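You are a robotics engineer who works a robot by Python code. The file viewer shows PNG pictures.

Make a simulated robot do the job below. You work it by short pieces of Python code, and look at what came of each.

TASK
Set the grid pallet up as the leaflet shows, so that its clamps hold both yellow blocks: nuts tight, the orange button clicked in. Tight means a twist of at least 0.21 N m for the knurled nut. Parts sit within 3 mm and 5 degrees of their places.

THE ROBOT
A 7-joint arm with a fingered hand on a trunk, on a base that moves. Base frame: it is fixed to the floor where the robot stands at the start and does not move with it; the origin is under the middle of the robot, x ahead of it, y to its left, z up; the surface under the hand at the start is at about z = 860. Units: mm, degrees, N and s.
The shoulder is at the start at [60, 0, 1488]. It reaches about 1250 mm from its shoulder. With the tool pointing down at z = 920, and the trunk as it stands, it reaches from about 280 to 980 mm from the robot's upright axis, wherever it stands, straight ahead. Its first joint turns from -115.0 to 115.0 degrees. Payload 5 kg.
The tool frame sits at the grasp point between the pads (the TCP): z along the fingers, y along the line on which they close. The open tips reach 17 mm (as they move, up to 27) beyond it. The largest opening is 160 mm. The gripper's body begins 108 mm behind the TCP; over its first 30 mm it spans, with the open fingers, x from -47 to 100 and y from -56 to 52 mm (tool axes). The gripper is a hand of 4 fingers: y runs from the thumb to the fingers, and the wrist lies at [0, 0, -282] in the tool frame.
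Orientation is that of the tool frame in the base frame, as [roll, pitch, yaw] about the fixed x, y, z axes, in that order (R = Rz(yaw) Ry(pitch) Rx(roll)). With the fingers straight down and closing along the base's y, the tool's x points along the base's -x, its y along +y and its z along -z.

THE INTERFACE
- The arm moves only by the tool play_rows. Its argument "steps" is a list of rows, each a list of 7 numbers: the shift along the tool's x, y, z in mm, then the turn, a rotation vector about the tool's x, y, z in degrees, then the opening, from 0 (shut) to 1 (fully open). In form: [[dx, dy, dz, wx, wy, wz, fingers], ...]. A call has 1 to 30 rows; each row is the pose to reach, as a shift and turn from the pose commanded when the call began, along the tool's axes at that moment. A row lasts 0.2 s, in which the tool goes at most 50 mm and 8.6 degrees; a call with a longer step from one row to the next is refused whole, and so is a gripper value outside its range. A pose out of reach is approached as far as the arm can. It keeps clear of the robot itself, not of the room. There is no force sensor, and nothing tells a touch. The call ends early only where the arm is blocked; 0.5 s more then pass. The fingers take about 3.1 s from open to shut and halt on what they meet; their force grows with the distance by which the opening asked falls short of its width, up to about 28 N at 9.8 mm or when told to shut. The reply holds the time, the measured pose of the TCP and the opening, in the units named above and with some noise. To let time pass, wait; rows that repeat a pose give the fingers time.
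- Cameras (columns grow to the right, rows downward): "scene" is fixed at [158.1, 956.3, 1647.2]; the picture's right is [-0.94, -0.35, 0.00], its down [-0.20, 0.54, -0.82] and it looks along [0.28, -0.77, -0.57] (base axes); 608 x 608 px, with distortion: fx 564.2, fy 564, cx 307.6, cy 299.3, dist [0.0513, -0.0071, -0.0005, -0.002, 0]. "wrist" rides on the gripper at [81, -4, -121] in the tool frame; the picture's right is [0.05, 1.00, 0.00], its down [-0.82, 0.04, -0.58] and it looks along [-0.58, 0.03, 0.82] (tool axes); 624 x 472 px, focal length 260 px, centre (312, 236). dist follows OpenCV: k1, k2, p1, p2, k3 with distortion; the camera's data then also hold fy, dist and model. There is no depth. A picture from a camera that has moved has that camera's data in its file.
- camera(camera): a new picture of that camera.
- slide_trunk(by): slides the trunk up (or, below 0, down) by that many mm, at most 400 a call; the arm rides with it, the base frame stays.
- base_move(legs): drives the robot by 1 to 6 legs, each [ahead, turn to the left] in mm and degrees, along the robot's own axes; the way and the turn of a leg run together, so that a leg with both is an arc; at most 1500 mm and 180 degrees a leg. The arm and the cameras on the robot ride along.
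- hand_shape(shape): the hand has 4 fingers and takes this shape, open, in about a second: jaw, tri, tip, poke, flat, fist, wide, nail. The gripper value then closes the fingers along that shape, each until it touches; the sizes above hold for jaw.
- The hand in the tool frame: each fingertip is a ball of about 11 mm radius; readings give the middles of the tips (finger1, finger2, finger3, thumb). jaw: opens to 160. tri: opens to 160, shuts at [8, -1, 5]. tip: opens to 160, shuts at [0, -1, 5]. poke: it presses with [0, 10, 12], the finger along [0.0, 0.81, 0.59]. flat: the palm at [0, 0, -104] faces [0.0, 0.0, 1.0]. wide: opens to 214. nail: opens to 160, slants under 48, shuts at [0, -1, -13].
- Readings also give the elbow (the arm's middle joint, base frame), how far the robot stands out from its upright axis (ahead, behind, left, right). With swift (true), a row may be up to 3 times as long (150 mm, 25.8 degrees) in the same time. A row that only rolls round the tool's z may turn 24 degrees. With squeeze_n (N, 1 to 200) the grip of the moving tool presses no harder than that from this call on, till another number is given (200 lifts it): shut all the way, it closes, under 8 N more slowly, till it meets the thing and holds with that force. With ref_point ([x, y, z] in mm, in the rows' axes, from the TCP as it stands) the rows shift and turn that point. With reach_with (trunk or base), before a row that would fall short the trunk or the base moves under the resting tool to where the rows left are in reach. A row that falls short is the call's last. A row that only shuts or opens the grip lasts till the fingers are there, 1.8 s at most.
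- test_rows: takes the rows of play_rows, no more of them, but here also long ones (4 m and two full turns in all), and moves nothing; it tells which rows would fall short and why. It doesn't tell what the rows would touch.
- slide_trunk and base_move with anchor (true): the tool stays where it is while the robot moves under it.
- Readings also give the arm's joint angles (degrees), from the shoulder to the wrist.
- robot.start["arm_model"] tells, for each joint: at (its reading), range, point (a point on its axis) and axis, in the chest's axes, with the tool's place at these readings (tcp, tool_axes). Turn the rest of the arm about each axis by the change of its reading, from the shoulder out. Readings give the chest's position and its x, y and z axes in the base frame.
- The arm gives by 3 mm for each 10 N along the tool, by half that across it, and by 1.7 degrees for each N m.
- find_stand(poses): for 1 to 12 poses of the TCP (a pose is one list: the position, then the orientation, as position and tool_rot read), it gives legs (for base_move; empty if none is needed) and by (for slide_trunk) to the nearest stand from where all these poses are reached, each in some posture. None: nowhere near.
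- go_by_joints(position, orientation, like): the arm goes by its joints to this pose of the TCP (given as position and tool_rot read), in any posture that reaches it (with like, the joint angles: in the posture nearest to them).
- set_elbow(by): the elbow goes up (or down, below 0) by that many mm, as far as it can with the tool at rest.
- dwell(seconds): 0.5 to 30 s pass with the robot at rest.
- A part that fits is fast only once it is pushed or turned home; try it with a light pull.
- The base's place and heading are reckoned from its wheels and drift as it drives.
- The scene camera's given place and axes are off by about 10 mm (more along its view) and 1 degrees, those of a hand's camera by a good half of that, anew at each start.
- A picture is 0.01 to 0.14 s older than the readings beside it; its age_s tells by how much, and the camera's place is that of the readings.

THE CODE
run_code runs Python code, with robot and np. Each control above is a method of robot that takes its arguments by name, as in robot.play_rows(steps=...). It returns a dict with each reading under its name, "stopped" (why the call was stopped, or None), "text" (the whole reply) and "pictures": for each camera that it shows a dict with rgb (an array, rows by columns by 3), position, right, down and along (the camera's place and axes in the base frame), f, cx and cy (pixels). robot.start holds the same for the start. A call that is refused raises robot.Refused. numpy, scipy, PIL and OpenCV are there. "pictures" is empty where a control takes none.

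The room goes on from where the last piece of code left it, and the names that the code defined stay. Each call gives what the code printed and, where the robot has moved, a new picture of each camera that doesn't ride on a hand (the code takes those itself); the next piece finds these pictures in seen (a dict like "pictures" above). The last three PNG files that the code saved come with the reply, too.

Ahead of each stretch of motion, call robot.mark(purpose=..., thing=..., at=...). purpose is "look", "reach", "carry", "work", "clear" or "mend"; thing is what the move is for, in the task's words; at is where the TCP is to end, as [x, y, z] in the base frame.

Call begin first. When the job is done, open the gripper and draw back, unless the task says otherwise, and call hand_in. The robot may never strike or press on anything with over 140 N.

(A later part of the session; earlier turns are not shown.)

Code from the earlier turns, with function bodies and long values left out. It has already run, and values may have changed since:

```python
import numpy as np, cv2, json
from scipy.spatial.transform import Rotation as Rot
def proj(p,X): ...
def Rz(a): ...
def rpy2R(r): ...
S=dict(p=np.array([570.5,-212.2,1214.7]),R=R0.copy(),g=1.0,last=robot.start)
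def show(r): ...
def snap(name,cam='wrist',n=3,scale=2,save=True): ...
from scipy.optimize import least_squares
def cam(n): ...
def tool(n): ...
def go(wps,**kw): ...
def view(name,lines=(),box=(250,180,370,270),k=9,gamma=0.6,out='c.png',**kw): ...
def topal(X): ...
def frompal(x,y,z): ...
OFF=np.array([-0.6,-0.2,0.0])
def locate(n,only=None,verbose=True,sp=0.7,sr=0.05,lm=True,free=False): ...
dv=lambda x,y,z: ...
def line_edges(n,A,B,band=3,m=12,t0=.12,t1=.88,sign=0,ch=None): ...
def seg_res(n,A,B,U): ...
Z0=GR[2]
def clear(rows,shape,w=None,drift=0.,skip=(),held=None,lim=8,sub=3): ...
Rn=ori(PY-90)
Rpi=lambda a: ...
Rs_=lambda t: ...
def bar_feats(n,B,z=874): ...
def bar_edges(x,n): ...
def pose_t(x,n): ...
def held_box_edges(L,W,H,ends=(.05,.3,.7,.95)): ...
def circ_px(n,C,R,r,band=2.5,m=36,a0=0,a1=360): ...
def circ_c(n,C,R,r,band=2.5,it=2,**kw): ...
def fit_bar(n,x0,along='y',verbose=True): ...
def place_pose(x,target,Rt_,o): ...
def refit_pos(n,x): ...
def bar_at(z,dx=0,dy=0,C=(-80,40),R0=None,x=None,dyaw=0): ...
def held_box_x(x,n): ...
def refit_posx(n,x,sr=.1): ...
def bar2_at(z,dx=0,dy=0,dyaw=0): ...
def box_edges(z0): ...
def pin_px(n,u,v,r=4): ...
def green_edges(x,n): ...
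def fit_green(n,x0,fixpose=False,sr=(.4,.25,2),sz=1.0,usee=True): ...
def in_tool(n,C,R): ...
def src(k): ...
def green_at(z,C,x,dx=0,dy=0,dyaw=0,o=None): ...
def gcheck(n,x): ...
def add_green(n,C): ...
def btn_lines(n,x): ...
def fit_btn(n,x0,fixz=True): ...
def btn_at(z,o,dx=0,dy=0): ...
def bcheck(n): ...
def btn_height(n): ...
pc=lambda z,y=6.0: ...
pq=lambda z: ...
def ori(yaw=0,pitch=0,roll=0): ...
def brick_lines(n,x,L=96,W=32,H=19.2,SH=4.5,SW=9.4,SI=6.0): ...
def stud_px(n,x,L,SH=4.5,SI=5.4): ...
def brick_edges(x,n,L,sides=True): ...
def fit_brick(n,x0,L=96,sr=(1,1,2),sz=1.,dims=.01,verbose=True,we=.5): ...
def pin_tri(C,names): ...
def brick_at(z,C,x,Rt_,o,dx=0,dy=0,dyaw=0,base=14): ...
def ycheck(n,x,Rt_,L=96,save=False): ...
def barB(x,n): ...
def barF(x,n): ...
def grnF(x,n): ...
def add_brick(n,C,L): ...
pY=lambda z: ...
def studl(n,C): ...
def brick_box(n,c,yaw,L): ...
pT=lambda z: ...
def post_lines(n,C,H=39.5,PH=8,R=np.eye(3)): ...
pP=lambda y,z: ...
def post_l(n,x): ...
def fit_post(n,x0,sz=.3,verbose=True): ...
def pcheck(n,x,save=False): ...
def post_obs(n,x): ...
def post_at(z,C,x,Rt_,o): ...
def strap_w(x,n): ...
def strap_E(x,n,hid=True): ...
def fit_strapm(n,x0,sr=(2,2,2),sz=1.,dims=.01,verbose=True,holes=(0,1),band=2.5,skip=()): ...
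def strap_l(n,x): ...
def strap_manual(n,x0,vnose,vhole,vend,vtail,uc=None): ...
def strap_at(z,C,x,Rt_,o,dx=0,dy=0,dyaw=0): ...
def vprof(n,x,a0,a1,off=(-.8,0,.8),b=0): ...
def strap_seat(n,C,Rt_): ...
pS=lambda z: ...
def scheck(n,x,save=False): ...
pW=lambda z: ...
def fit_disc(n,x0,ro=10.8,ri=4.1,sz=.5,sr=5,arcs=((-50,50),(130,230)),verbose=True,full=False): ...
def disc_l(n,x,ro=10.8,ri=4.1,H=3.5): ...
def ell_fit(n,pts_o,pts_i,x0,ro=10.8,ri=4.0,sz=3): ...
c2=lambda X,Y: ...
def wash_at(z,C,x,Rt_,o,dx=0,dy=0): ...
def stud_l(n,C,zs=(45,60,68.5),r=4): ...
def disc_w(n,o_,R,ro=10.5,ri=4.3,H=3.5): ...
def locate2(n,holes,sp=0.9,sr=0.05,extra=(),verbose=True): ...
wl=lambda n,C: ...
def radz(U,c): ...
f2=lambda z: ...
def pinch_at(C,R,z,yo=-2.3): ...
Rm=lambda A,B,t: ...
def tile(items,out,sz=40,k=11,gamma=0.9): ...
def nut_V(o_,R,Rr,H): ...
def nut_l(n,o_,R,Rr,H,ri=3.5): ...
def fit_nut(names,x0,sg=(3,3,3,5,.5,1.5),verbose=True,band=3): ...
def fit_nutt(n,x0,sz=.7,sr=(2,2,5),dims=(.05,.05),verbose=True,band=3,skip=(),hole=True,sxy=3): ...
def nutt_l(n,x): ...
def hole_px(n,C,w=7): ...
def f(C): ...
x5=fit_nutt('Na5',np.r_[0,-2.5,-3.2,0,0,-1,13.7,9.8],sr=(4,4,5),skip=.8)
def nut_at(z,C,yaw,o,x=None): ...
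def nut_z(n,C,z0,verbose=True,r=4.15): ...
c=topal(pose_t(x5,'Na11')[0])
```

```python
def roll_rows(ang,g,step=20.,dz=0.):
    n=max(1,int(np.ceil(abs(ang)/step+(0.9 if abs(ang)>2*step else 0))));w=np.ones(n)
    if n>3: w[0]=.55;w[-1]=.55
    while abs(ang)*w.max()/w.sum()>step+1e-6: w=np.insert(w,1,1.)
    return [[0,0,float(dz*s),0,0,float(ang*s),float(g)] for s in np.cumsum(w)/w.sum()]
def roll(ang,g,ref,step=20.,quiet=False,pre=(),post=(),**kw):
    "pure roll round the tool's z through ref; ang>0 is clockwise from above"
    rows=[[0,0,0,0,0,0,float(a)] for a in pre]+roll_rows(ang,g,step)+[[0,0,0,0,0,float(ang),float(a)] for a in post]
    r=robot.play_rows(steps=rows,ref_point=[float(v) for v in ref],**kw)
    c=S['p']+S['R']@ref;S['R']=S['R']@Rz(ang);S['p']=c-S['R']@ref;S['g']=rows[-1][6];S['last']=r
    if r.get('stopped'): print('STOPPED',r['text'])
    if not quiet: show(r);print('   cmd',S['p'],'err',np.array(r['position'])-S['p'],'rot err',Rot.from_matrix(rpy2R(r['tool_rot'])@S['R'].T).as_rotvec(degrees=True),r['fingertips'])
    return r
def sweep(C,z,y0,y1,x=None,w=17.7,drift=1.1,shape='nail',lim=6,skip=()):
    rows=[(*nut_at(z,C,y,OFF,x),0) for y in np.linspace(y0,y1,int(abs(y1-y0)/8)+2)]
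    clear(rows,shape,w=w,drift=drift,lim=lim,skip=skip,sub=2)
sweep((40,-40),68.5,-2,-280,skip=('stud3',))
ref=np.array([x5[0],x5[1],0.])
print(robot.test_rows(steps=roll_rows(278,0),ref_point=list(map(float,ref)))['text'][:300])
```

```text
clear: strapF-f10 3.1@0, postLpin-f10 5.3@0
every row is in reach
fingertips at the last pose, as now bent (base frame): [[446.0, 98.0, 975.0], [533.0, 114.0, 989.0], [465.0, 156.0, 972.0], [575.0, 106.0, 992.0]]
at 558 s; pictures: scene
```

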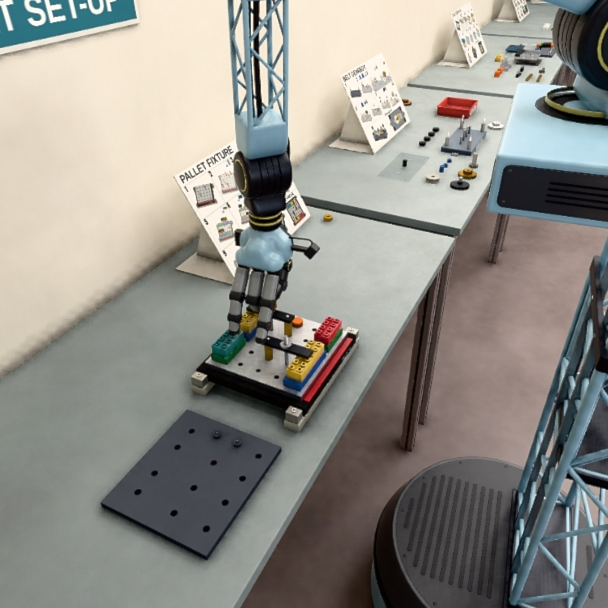

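```python
robot.mark(purpose='work',thing='knurled nut on the back stud',at=list(S['p']))
r=roll(278,0,ref,step=18,squeeze_n=10);print(r['text'])
snap('Nb1'); locate('Nb1')
c=topal(pose_t(x5,'Nb1')[0]);print(c)
view('Nb1',lines=nutt_l('Nb1',x5)+stud_l('Nb1',(40,-40),zs=(68.5,)),box=(255,185,355,275),k=10,gamma=.8,out='a.png')
```

```text
t 561.5 pos [552.0, 110.9, 979.1] rot [-179.9, 0.3, -100.0] open 18.8 q [-34.0, 61.3, -23.4, 120.5, 89.6, 20.5, 122.7]  
   cmd [551.81 110.08 977.83] err [0.19 0.82 1.27] rot err [ 0.28 -0.15 -0.  ] [[29.4, 102.0, 2.0], [0.3, 18.8, -12.3], [-30.4, 93.7, 5.6], [0.0, -24.5, -13.1]]
time: 561.5
position: [552.0, 110.9, 979.1]
tool_rot: [-179.9, 0.3, -100.0]
opening: 18.8
shape: nail
fingertips: [[29.4, 102.0, 2.0], [0.3, 18.8, -12.3], [-30.4, 93.7, 5.6], [0.0, -24.5, -13.1]]
joint angles: [-34.0, 61.3, -23.4, 120.5, 89.6, 20.5, 122.7]
elbow: [448.0, 239.3, 1690.4]
joints allow a turn about the tool's z of: [50.0, -360.0]
trunk travel left (down, up): [-843.0, 147.0]
robot x, y, heading: [2.1, -1.0, 0.1]
stands out: [642.0, 310.0, 350.0, 350.0]
chest position: [-0.8, 0.4, 1486.9]
chest axes: [[1.0, 0.0, 0.0003], [0.0, 1.0, -0.0004], [-0.0003, 0.0004, 1.0]]
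Nb1 holes 4 [] tool [551.5  110.74 978.82] off [-0.31  0.66  0.99] rot off [ 0.19 -0.23  0.1 ]
[ 39.69 -40.37  68.33]
at 561 s; pictures: scene, Nb1.png, a.png
```

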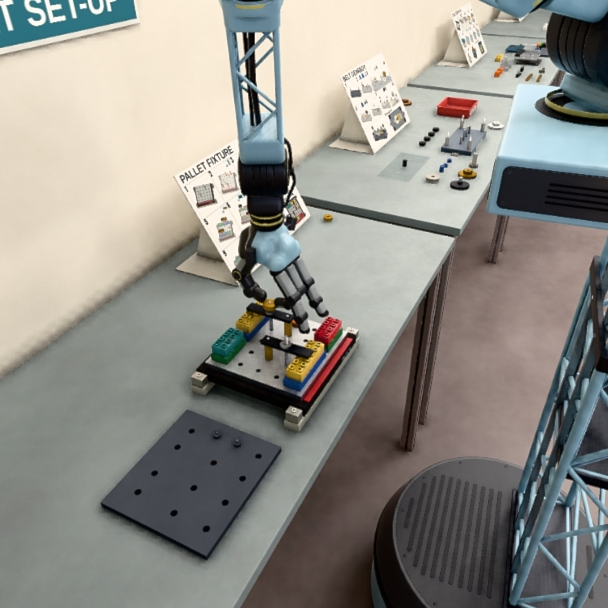

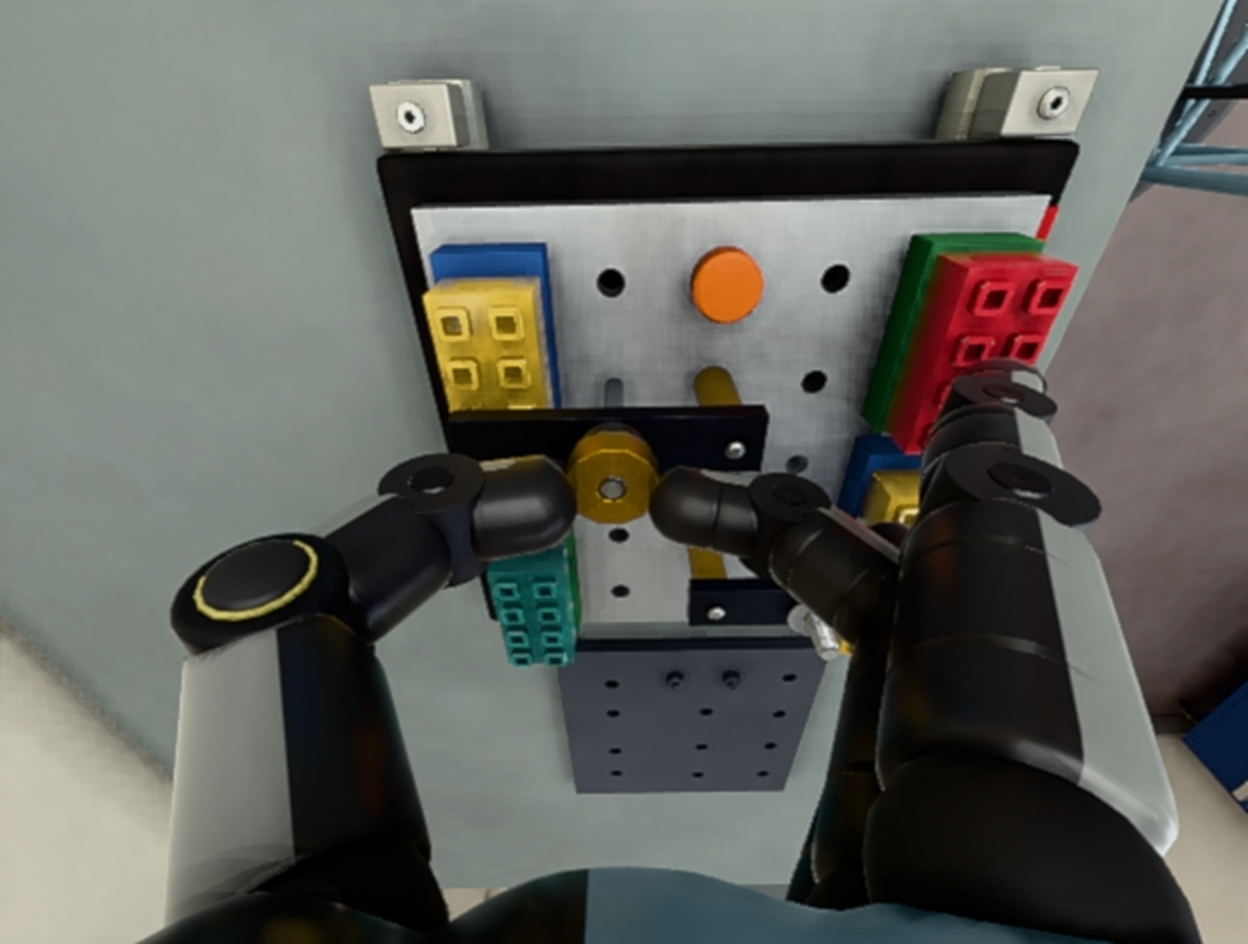

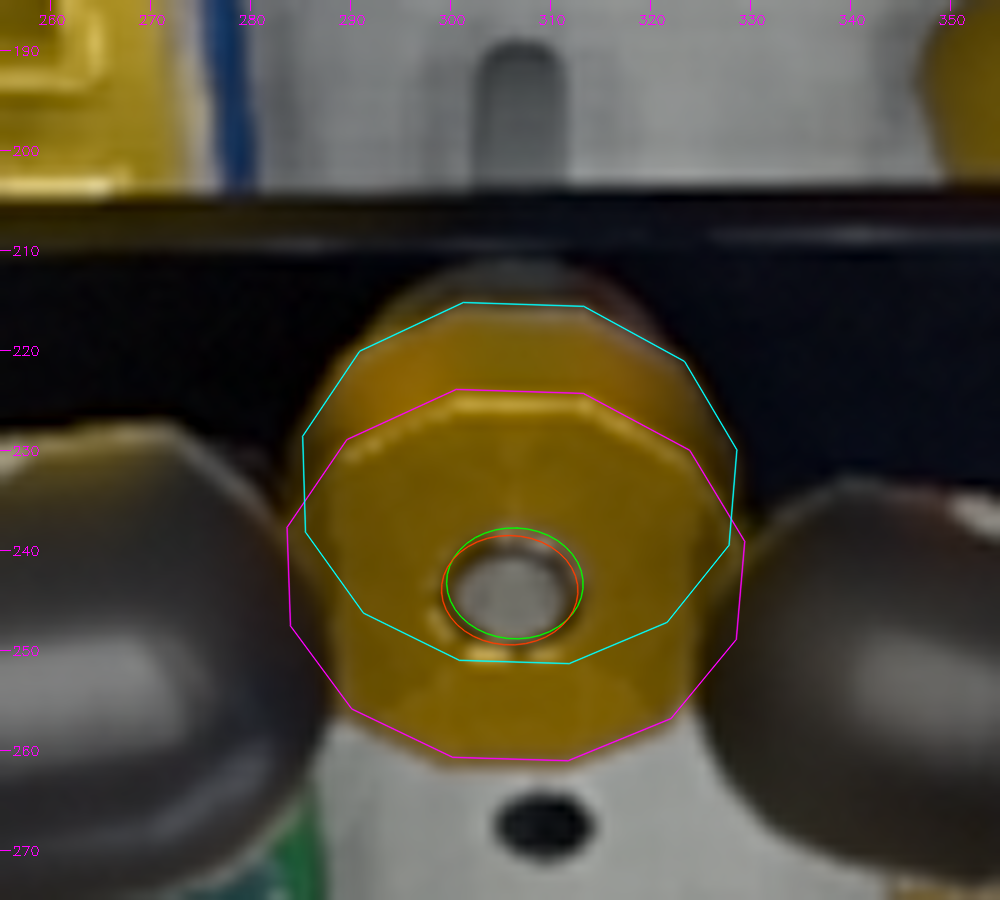

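```python
GO=28/160
def back(ang,dz,ref,dxy=(0,0),step=23.5):
    "let go, wind back by ang and take the height for the next stroke"
    d=S['R'].T@np.array([dxy[0],dxy[1],dz])
    rows=[[0,0,0,0,0,0,GO],[*map(float,d),0,0,-4,GO]]+[[*map(float,d),0,0,r_[5]-4,GO] for r_ in roll_rows(-ang+4,GO,step)]
    r=robot.play_rows(steps=rows,ref_point=[float(v) for v in ref])
    c=S['p']+S['R']@(ref+d);S['R']=S['R']@Rz(-ang);S['p']=c-S['R']@ref;S['g']=GO;S['last']=r
    if r.get('stopped'): print('STOPPED',r['text'])
    show(r);return r
def nut_meas(n,C,z0,ph0=0.,verbose=True,band=2.0):
    "top height and turn (mod 30) of a nut on a stud, from the far and near edges of its top"
    p=cam(n);tR=tool(n)[1];x=np.array([z0,ph0,0,0],float)
    def E(x):
        T,B=nut_V(frompal(C[0]+x[2],C[1]+x[3],x[0]),tR@Rz(x[1]),13.7,9.8);T[:,2]=Z0+x[0];return T
    for it in range(3):
        T=E(x);obs=[(j,line_edges(n,T[j],T[j+1],band if it==0 else 1.3,m=3,t0=.25,t1=.75)) for j in range(12)];obs=[o for o in obs if len(o[1])]
        def f(x_):
            T=E(x_);return np.concatenate([seg_res(n,T[j],T[j+1],U)/.25 for j,U in obs]+[x_[2:]/.15,[(x_[1]-ph0)/8]])
        o=least_squares(f,x,loss='cauchy');x=o.x
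    if verbose: print(n,'top',x.round(2),'edges',len(obs),'cost',round(o.cost,1))
    return x
def nut_show(n,C,x,out='a.png',gamma=.7):
    view(n,lines=nut_l(n,frompal(C[0]+x[2],C[1]+x[3],x[0]),tool(n)[1]@Rz(x[1]),13.7,9.8,ri=4.1)[:2],box=(255,195,355,285),k=10,gamma=gamma,out=out)
ref=np.array([-.3,-1.8,0.])
back(270,1.3,ref,dxy=(0.2,0))
snap('Nb2',save=False); locate('Nb2')
xm=nut_meas('Nb2',(40,-40),69);nut_show('Nb2',(40,-40),xm)
print(topal(tool('Nb2')[0]),in_tool('Nb2',frompal(40,-40,xm[0]),S['R'])[:3],S['last']['fingertips'])
```

```text
t 566.2 pos [553.0, 111.4, 979.5] rot [-179.9, 0.3, 170.6] open 28.0 q [-15.7, 57.5, -3.1, 120.4, 51.3, 3.0, -117.8]  
Nb2 holes 8 [] tool [553.86 111.79 978.69] off [ 0.   -0.09 -0.44] rot off [-0.27 -0.37  0.55]
Nb2 top [74.14  0.56 -3.74  0.2 ] edges 12 cost 18.0
[ 40.46 -39.46  64.97] [ 0.37 -0.6  -9.17] [[29.6, 124.3, -15.4], [-0.6, 24.4, -11.9], [-30.7, 126.2, -14.8], [-0.1, -26.7, -14.9]]
at 566 s; pictures: scene, a.png
```

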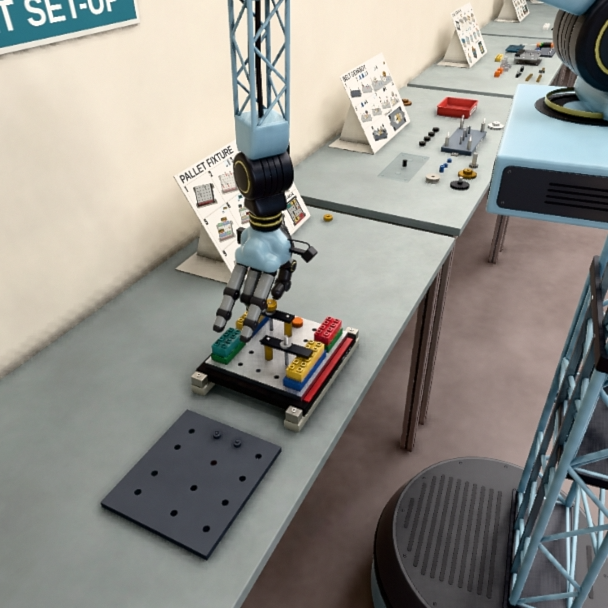

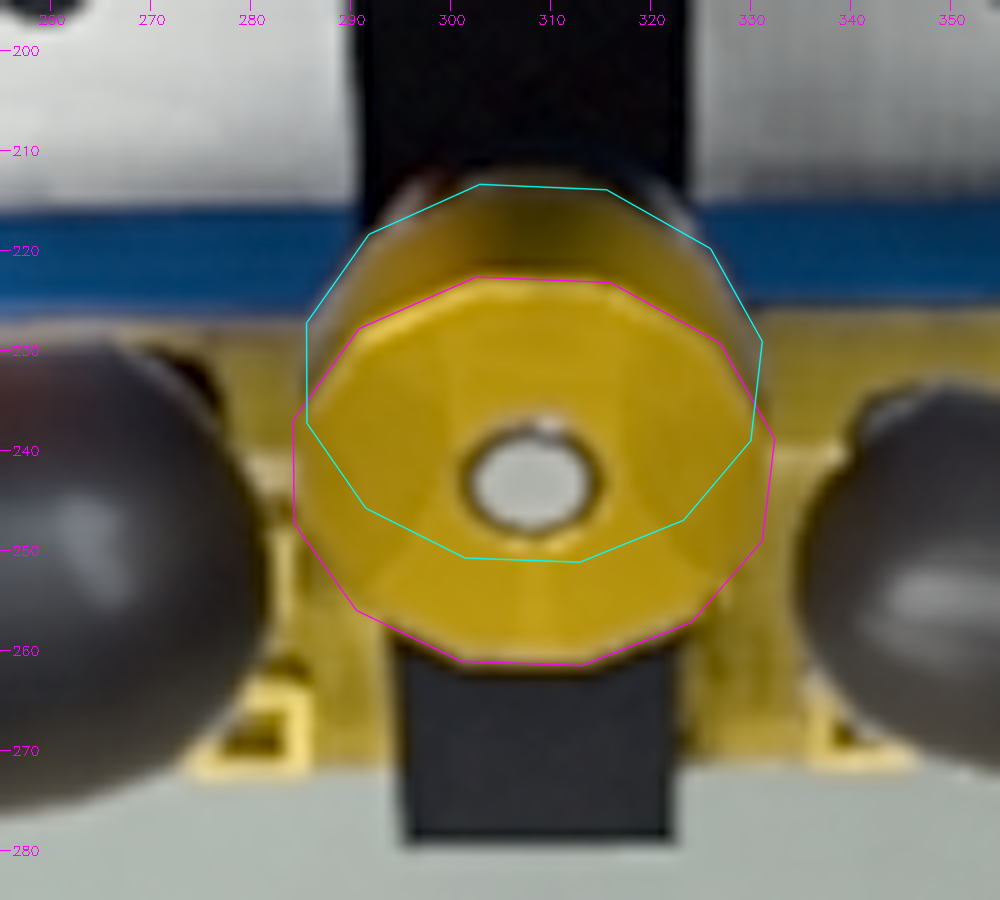

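```python
def nut_meas(n,C,z0,ph0=0.,verbose=True,band=2.0):
    "top height, turn (mod 30) and apparent radius of a nut on a stud"
    tR=tool(n)[1];x=np.array([z0,ph0,13.9],float)
    def E(x):
        T,B=nut_V(frompal(C[0],C[1],x[0]),tR@Rz(x[1]),x[2],9.8);T[:,2]=Z0+x[0];return T
    for it in range(3):
        T=E(x);obs=[(j,line_edges(n,T[j],T[j+1],band if it==0 else 1.3,m=3,t0=.25,t1=.75)) for j in range(12)];obs=[o for o in obs if len(o[1])]
        def f(x_):
            T=E(x_);return np.concatenate([seg_res(n,T[j],T[j+1],U)/.25 for j,U in obs]+[[(x_[1]-ph0)/8,(x_[2]-13.9)/.2]])
        o=least_squares(f,x,loss='soft_l1');x=o.x
    if verbose: print(n,'top,turn,r',x.round(2),'edges',len(obs),'cost',round(o.cost,1))
    return x
def nut_show(n,C,x,out='a.png',gamma=.7):
    view(n,lines=nut_l(n,frompal(C[0],C[1],x[0]),tool(n)[1]@Rz(x[1]),13.7,9.8,ri=4.1)[:1]+stud_l(n,C,zs=(68.5,),r=3.1),box=(255,195,355,285),k=10,gamma=gamma,out=out)
for n,z in(('Na11',70),('Nb1',69),('Nb2',69)): xm=nut_meas(n,(40,-40),z)
nut_show('Nb2',(40,-40),xm)
print(topal(tool('Nb2')[0]),in_tool('Nb2',frompal(40,-40,xm[0]),S['R'])[:3],S['p'],S['g']*160,S['last']['text'][:330])
```

```text
Na11 top,turn,r [69.86 -0.45 14.25] edges 11 cost 25.6
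Nb1 top,turn,r [69.09  0.05 13.75] edges 12 cost 44.1
Nb2 top,turn,r [69.05  0.38 14.22] edges 12 cost 28.0
[ 40.46 -39.46  64.97] [ 0.4  -0.58 -4.08] [553.85 111.89 979.13] 28.0 time: 566.2
position: [553.0, 111.4, 979.5]
tool_rot: [-179.9, 0.3, 170.6]
opening: 28.0
shape: nail
fingertips: [[29.6, 124.3, -15.4], [-0.6, 24.4, -11.9], [-30.7, 126.2, -14.8], [-0.1, -26.7, -14.9]]
joint angles: [-15.7, 57.5, -3.1, 120.4, 51.3, 3.0, -117.8]
elbow: [486.6, 119.4, 1717.9]
joints allow a turn about the tool's z
at 566 s; pictures: a.png
```

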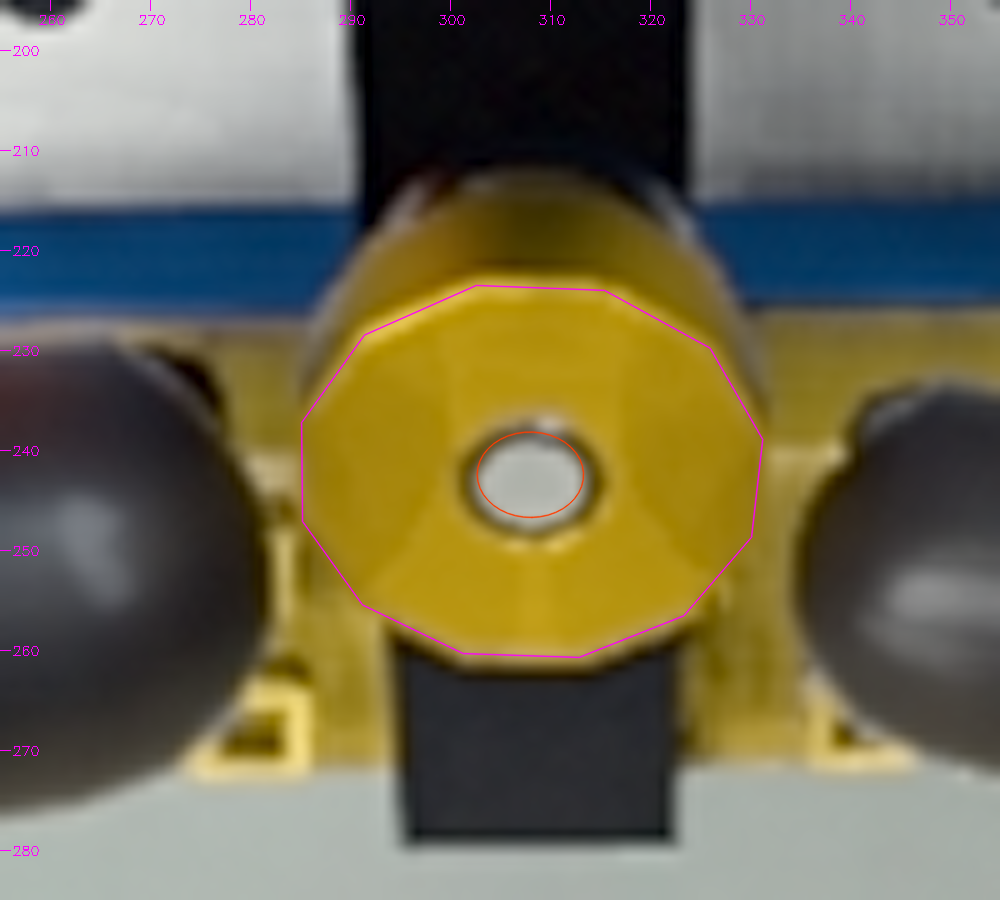

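```python
def turn(ang,ref,g=0.,shift=(0,0,0),step=23.5,squeeze_n=10):
    "grip (with a small trim) and turn clockwise by ang"
    d=[float(v) for v in S['R'].T@np.array(shift,float)]
    rows=([[*d,0,0,0,GO]] if np.linalg.norm(shift)>0 else [])+[[*d,0,0,0,g]]+[[*d,0,0,r_[5],g] for r_ in roll_rows(ang,g,step)]
    r=robot.play_rows(steps=rows,ref_point=[float(v) for v in ref],squeeze_n=squeeze_n)
    c=S['p']+S['R']@(ref+d);S['R']=S['R']@Rz(ang);S['p']=c-S['R']@ref;S['g']=g;S['last']=r
    if r.get('stopped'): print('STOPPED',r['text'])
    show(r);print('   rot err',Rot.from_matrix(rpy2R(r['tool_rot'])@S['R'].T).as_rotvec(degrees=True),r['fingertips']);return r
robot.mark(purpose='work',thing='knurled nut on the back stud',at=list(S['p']))
turn(270,ref,g=11/160,shift=(-.3,.7,0))
snap('Nb3',save=False); locate('Nb3')
xm=nut_meas('Nb3',(40,-40),68.1);nut_show('Nb3',(40,-40),xm)
print(topal(tool('Nb3')[0]),in_tool('Nb3',frompal(40,-40,xm[0]),S['R'])[:3])
```

```text
t 570.6 pos [551.4, 111.4, 979.5] rot [-179.9, 0.1, -100.5] open 17.3 q [-34.2, 61.5, -23.5, 120.4, 90.0, 20.6, 123.1]  
   rot err [ 0.08 -0.12 -0.5 ] [[29.3, 99.5, 4.0], [-0.3, 19.0, -11.8], [-30.0, 96.0, 3.8], [-0.9, -23.6, -14.2]]
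Nb3 holes 5 [] tool [551.52 111.55 978.17] off [-0.19  0.77 -0.96] rot off [ 0.13 -0.18 -0.43]
Nb3 top,turn,r [68.41 -0.99 13.7 ] edges 12 cost 51.2
[ 38.17 -39.95  64.45] [-0.1  -1.84 -3.96]
at 571 s; pictures: scene, a.png
```

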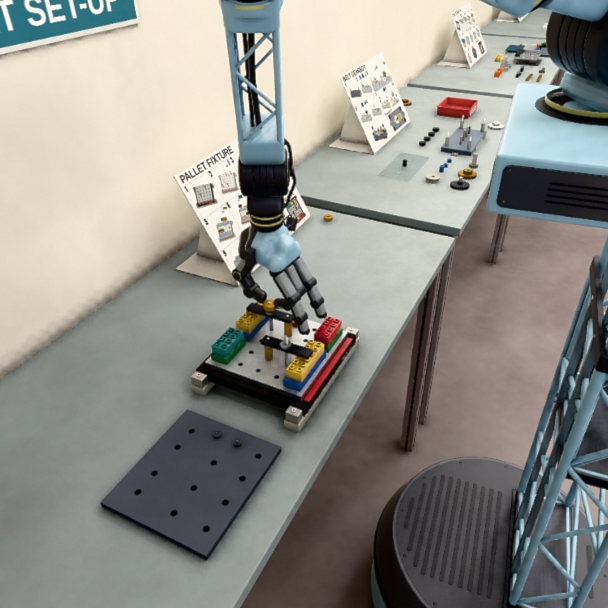

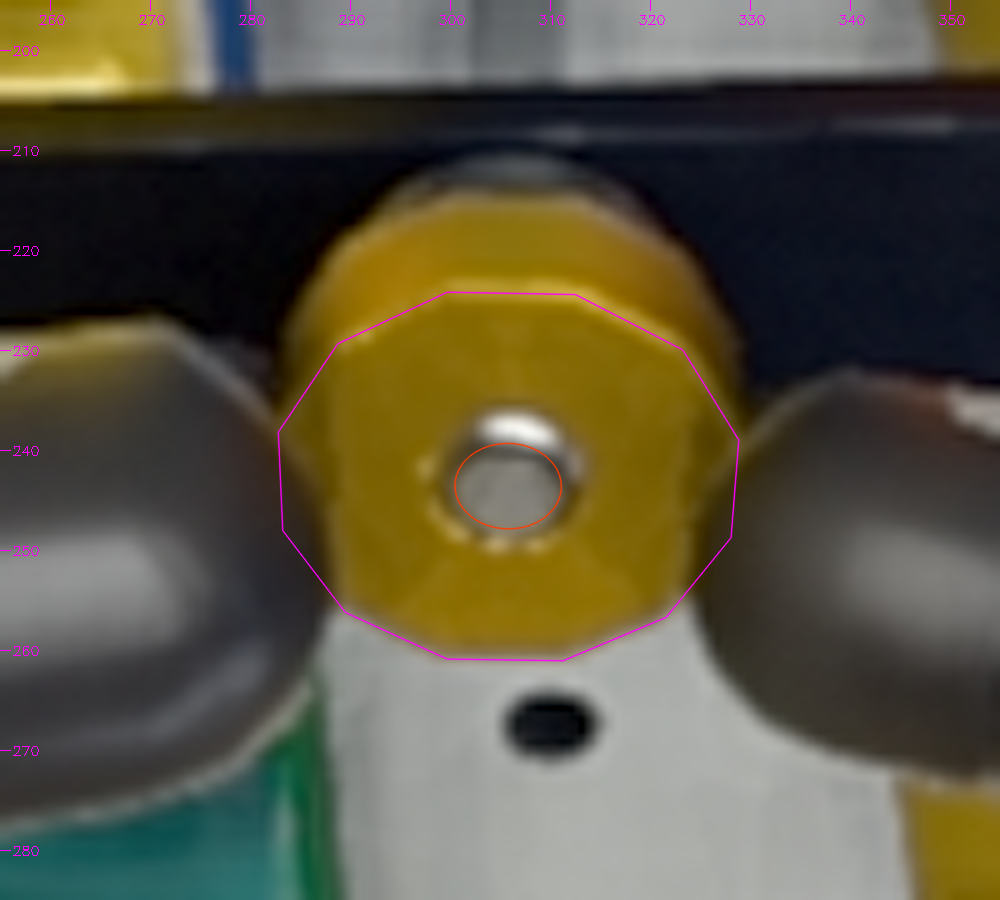

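```python
back(270,-1.1,ref)
snap('Nb4',save=False); locate('Nb4')
xm=nut_meas('Nb4',(40,-40),67.8);nut_show('Nb4',(40,-40),xm)
print(topal(tool('Nb4')[0]),in_tool('Nb4',frompal(40,-40,xm[0]),S['R'])[:3])
p=snap('sNb4','scene',n=6,save=False)
uv=proj(cam('sNb4'),frompal(40,-40,58))[0];u,v=int(uv[0]),int(uv[1])
view('sNb4',lines=[],box=(u-20,v-20,u+20,v+20),k=20,out='c.png')
```

```text
t 575.3 pos [554.5, 113.1, 977.9] rot [-180.0, 0.2, 170.4] open 27.2 q [-18.0, 57.8, -5.5, 120.2, 66.1, 4.9, -131.3]  
Nb4 holes 8 [] tool [553.75 113.12 977.23] off [ 0.2   0.54 -0.8 ] rot off [-0.23 -0.29  0.47]
Nb4 top,turn,r [67.98  0.17 14.21] edges 12 cost 28.9
[ 40.21 -38.15  63.52] [ 0.08 -1.88 -4.46]
at 575 s; pictures: scene, a.png, c.png
```

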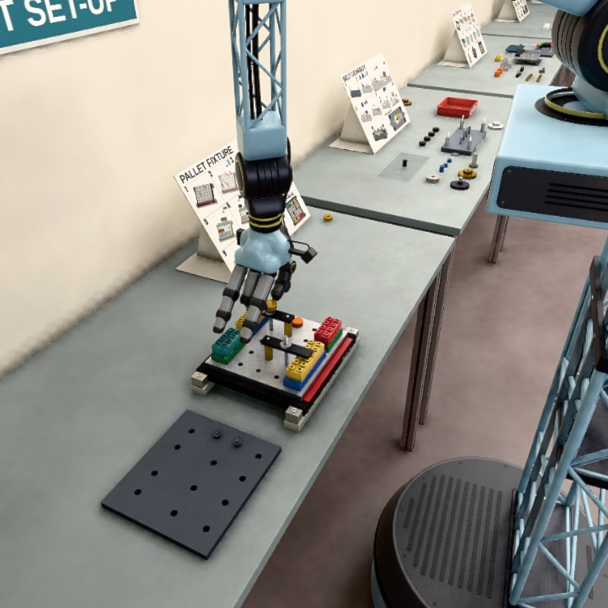

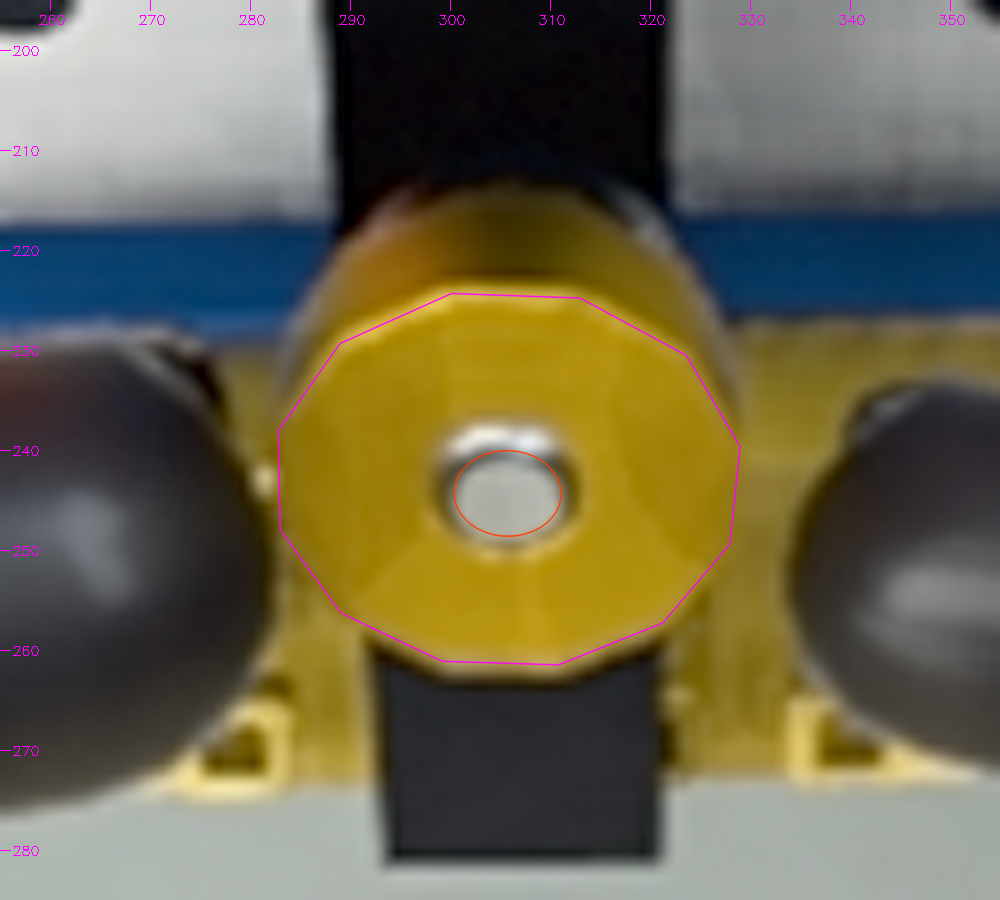

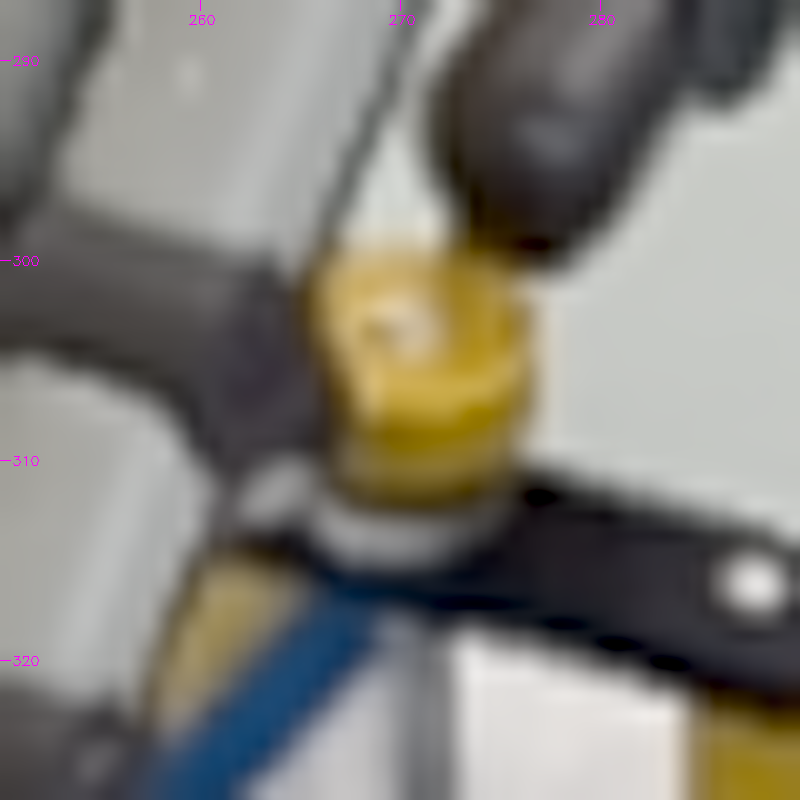

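```python
zprev=67.98
for k in (5,7):
    turn(270,ref)
    n='Nb%d'%k;snap(n,save=False); locate(n,verbose=False); xe=nut_meas(n,(40,-40),zprev-.9)
    if max(abs(S['last']['fingertips'][1][0]),abs(S['last']['fingertips'][3][0]))>2.2 or abs(xe[1])>5: print('resistance');break
    back(270,-1.05,ref)
    n='Nb%d'%(k+1);snap(n,save=False); locate(n); xm=nut_meas(n,(40,-40),zprev-1.05)
    print(in_tool(n,frompal(40,-40,xm[0]),S['R'])[:3])
    if zprev-xm[0]<.7: print('short');zprev=xm[0];break
    zprev=xm[0]
nut_show(n,(40,-40),xm)
```

```text
t 579.8 pos [552.1, 111.4, 977.8] rot [-179.9, 0.0, -100.3] open 16.2 q [-34.3, 61.7, -23.5, 120.4, 90.0, 20.5, 122.9]  
   rot err [-0.02 -0.1  -0.3 ] [[29.9, 94.8, 4.9], [-0.2, 18.6, -10.8], [-30.2, 95.1, 5.9], [0.1, -24.0, -12.3]]
Nb5 top,turn,r [67.07 -4.13 13.97] edges 11 cost 37.4
t 584.7 pos [555.4, 112.2, 977.1] rot [-179.9, 0.1, 170.4] open 28.0 q [-24.0, 58.7, -12.2, 120.1, 80.6, 10.4, -143.2]  
Nb6 holes 8 [] tool [553.73 112.12 976.07] off [ 0.17 -0.47 -0.91] rot off [-0.27 -0.16  0.35]
Nb6 top,turn,r [67.04  0.81 14.17] edges 12 cost 22.9
[ 0.23 -0.88 -4.69]
t 589.3 pos [552.4, 111.7, 975.8] rot [-179.8, 0.0, -100.5] open 18.1 q [-34.4, 61.8, -23.7, 120.3, 90.6, 20.8, 122.6]  
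   rot err [-0.04 -0.2  -0.5 ] [[30.0, 97.2, 4.8], [-0.7, 18.5, -10.8], [-30.2, 95.4, 4.1], [0.6, -22.4, -13.6]]
Nb7 top,turn,r [66.46 -0.3  13.64] edges 12 cost 50.6
t 594.1 pos [555.3, 113.2, 976.1] rot [179.9, 0.2, 170.5] open 28.3 q [-27.6, 59.9, -16.1, 119.9, 86.2, 14.0, -147.1]  
Nb8 holes 8 [] tool [554.   113.43 975.14] off [ 0.44  0.84 -0.79] rot off [-0.02 -0.26  0.42]
Nb8 top,turn,r [66.2   1.87 14.23] edges 12 cost 27.4
[ 0.28 -2.2  -4.78]
at 594 s; pictures: scene, a.png
```

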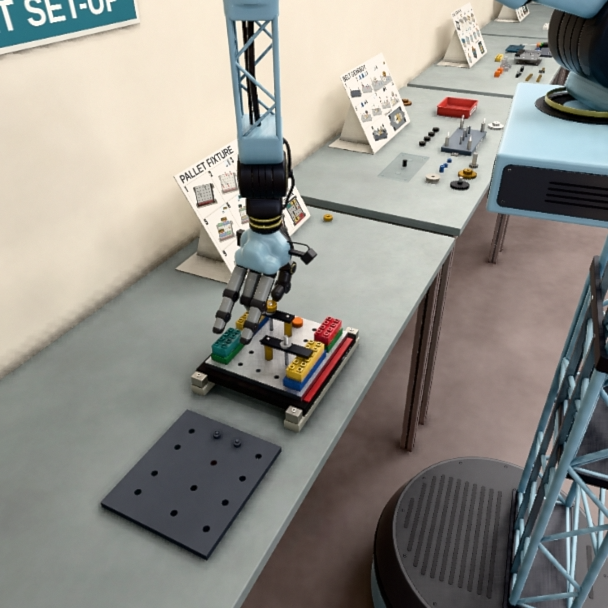

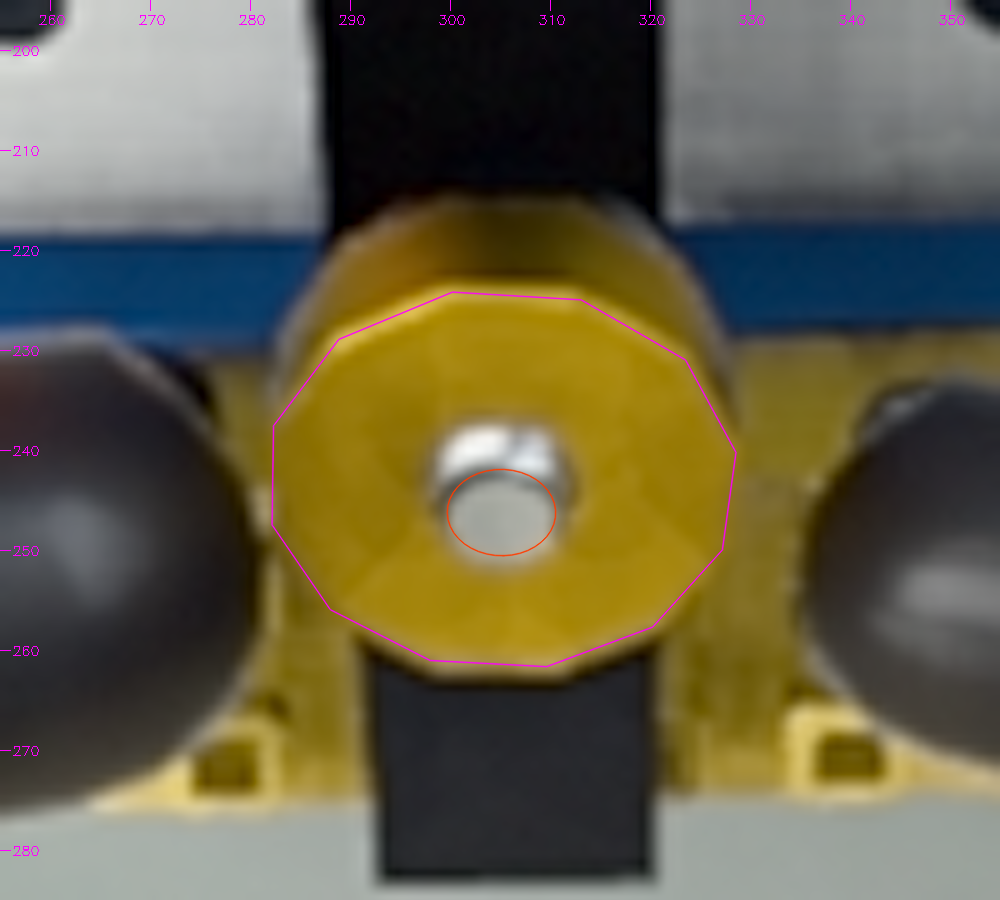

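```python
turn(270,ref)
n='Nb9';snap(n,save=False); locate(n,verbose=False); xe=nut_meas(n,(40,-40),65.4)
nut_show(n,(40,-40),xe)
p=snap('sNb9','scene',n=8,save=False)
uv=proj(cam('sNb9'),frompal(40,-40,58))[0];u,v=int(uv[0]),int(uv[1])
L=disc_w('sNb9',frompal(40,-40,50.4),Rn,ro=11,H=3.2)
L=[L[0],L[2]]+nut_l('sNb9',frompal(40,-40,65.3),Rn,13.9,9.8)[:2]
view('sNb9',lines=[],box=(u-15,v-15,u+15,v+15),k=28,out='b.png')
view('sNb9',lines=L,box=(u-15,v-15,u+15,v+15),k=28,out='c.png')
```

```text
t 598.5 pos [552.2, 111.9, 975.7] rot [-179.9, 0.1, -100.2] open 16.6 q [-34.1, 61.7, -23.3, 120.3, 90.3, 20.3, 122.6]  
   rot err [ 0.08 -0.12 -0.2 ] [[30.2, 94.2, 4.4], [0.6, 17.8, -10.7], [-29.9, 100.5, 2.8], [-0.2, -24.1, -13.3]]
Nb9 top,turn,r [64.99 -2.48 14.12] edges 10 cost 15.7
at 598 s; pictures: scene, a.png, b.png, c.png
```

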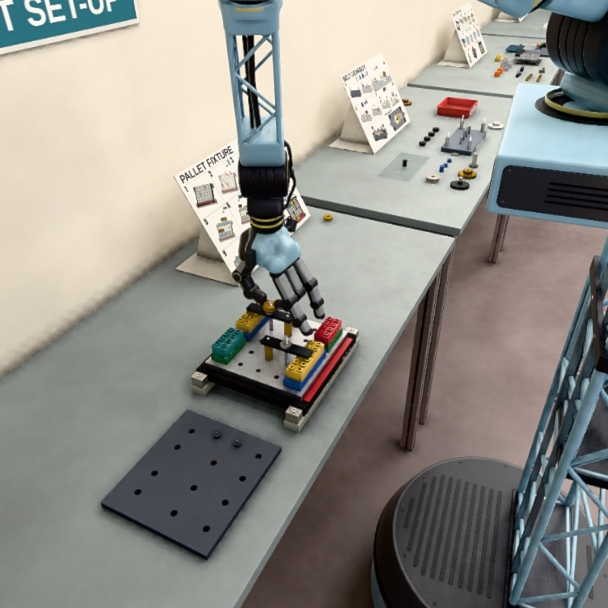

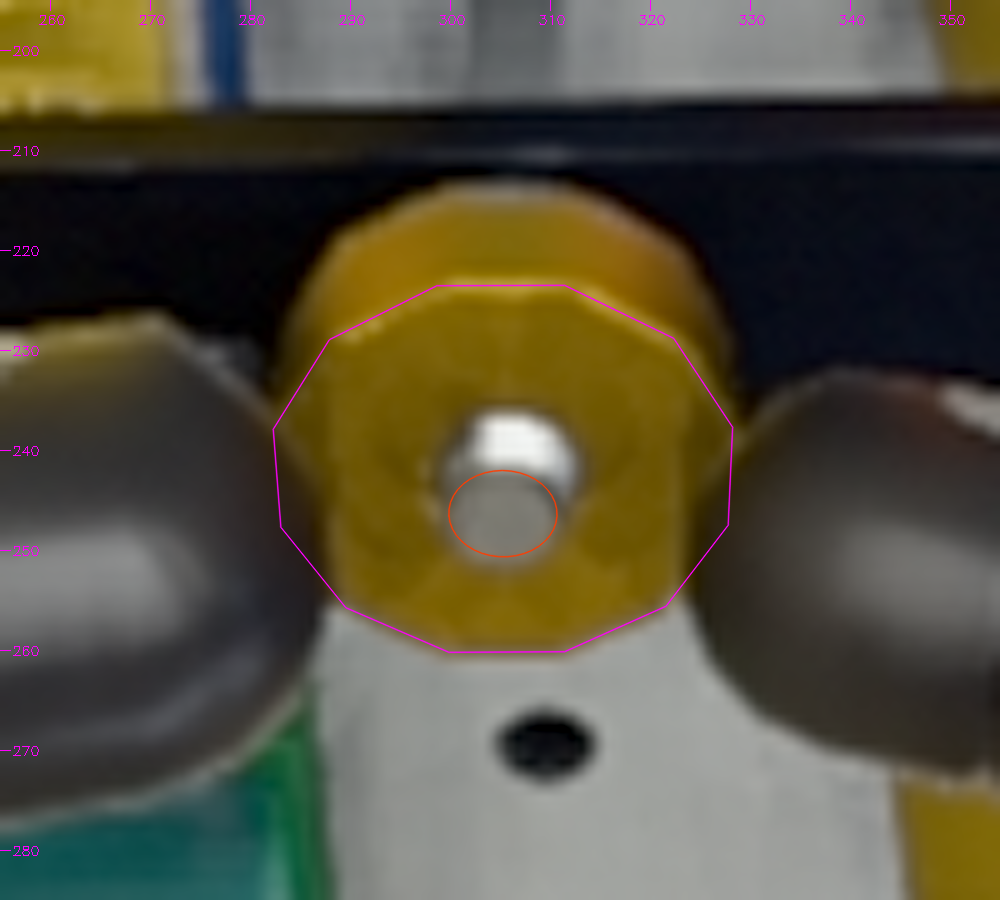

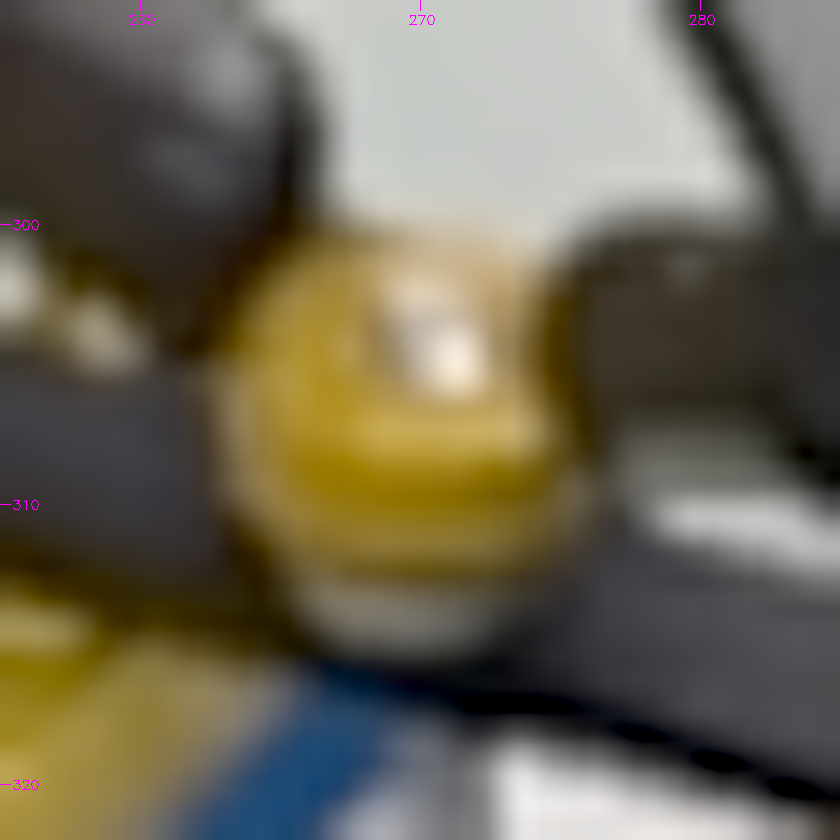

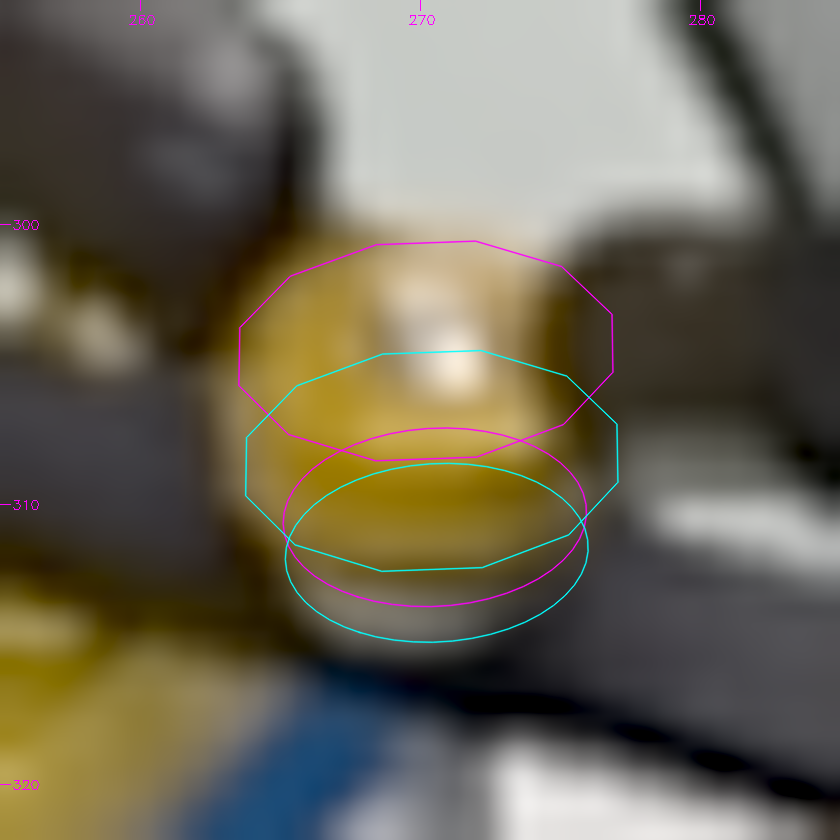

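```python
back(270,-0.8,ref)
n='Nb10';snap(n,save=False); locate(n); xm=nut_meas(n,(40,-40),65.25)
print(in_tool(n,frompal(40,-40,xm[0]),S['R'])[:3])
def more(ang,ref,step=23.5,**kw):
    r=roll(ang,S['g'],ref,step=step,quiet=True,**kw);show(r)
    print('   rot err',Rot.from_matrix(rpy2R(r['tool_rot'])@S['R'].T).as_rotvec(degrees=True),r['fingertips']);return r
def stuck(n,C,z):
    snap(n,save=False); locate(n,verbose=False); xe=nut_meas(n,C,z);ft=S['last']['fingertips']
    return abs(ft[1][0]-ft[3][0])>2.6 or abs(xe[1])>5.5,xe
z=xm[0]
for i in range(3):
    (turn if i==0 else more)(90,ref)
    z-=.31;n='Nb11_%d'%i;st,xe=stuck(n,(40,-40),z)
    if st: print('resistance');break
nut_show(n,(40,-40),xe)
```

```text
t 603.3 pos [554.2, 112.3, 974.3] rot [179.8, 0.0, 170.4] open 28.1 q [-31.8, 61.1, -20.9, 119.9, 88.2, 18.4, -147.2]  
Nb10 holes 8 [] tool [553.97 112.14 974.14] off [ 0.42 -0.45 -0.99] rot off [ 0.11 -0.06  0.4 ]
Nb10 top,turn,r [65.31  1.32 14.21] edges 11 cost 20.8
[ 0.49 -0.92 -4.89]
t 605.9 pos [553.9, 110.3, 975.5] rot [-179.9, 0.1, 79.8] open 16.9 q [-34.0, 61.8, -23.5, 119.7, 88.3, 20.7, -55.7]  
   rot err [-0.08  0.12 -0.2 ] [[29.6, 106.9, -1.6], [0.4, 19.3, -11.3], [-29.6, 95.1, 4.4], [-0.2, -24.3, -12.9]]
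Nb11_0 top,turn,r [64.91 -0.47 13.66] edges 11 cost 16.4
t 607.4 pos [553.5, 110.0, 976.0] rot [-180.0, 0.0, -9.8] open 17.0 q [-34.6, 62.1, -24.3, 120.0, 89.5, 21.4, 33.0]  
   rot err [ 0.  -0.   0.2] [[29.8, 94.5, 4.3], [0.4, 19.3, -11.3], [-29.7, 94.5, 5.1], [-0.2, -24.3, -12.9]]
Nb11_1 top,turn,r [65.21 -3.8  13.79] edges 10 cost 24.6
t 609.0 pos [551.2, 110.6, 974.7] rot [-179.9, 0.2, -100.2] open 17.6 q [-34.2, 61.8, -23.5, 120.3, 90.6, 20.7, 122.1]  
   rot err [ 0.18 -0.13 -0.2 ] [[29.8, 94.5, 4.3], [-0.6, 19.5, -12.2], [-29.7, 94.5, 5.1], [-0.2, -24.3, -12.9]]
Nb11_2 top,turn,r [65.25 -1.19 13.54] edges 10 cost 37.4
at 609 s; pictures: scene, a.png
```

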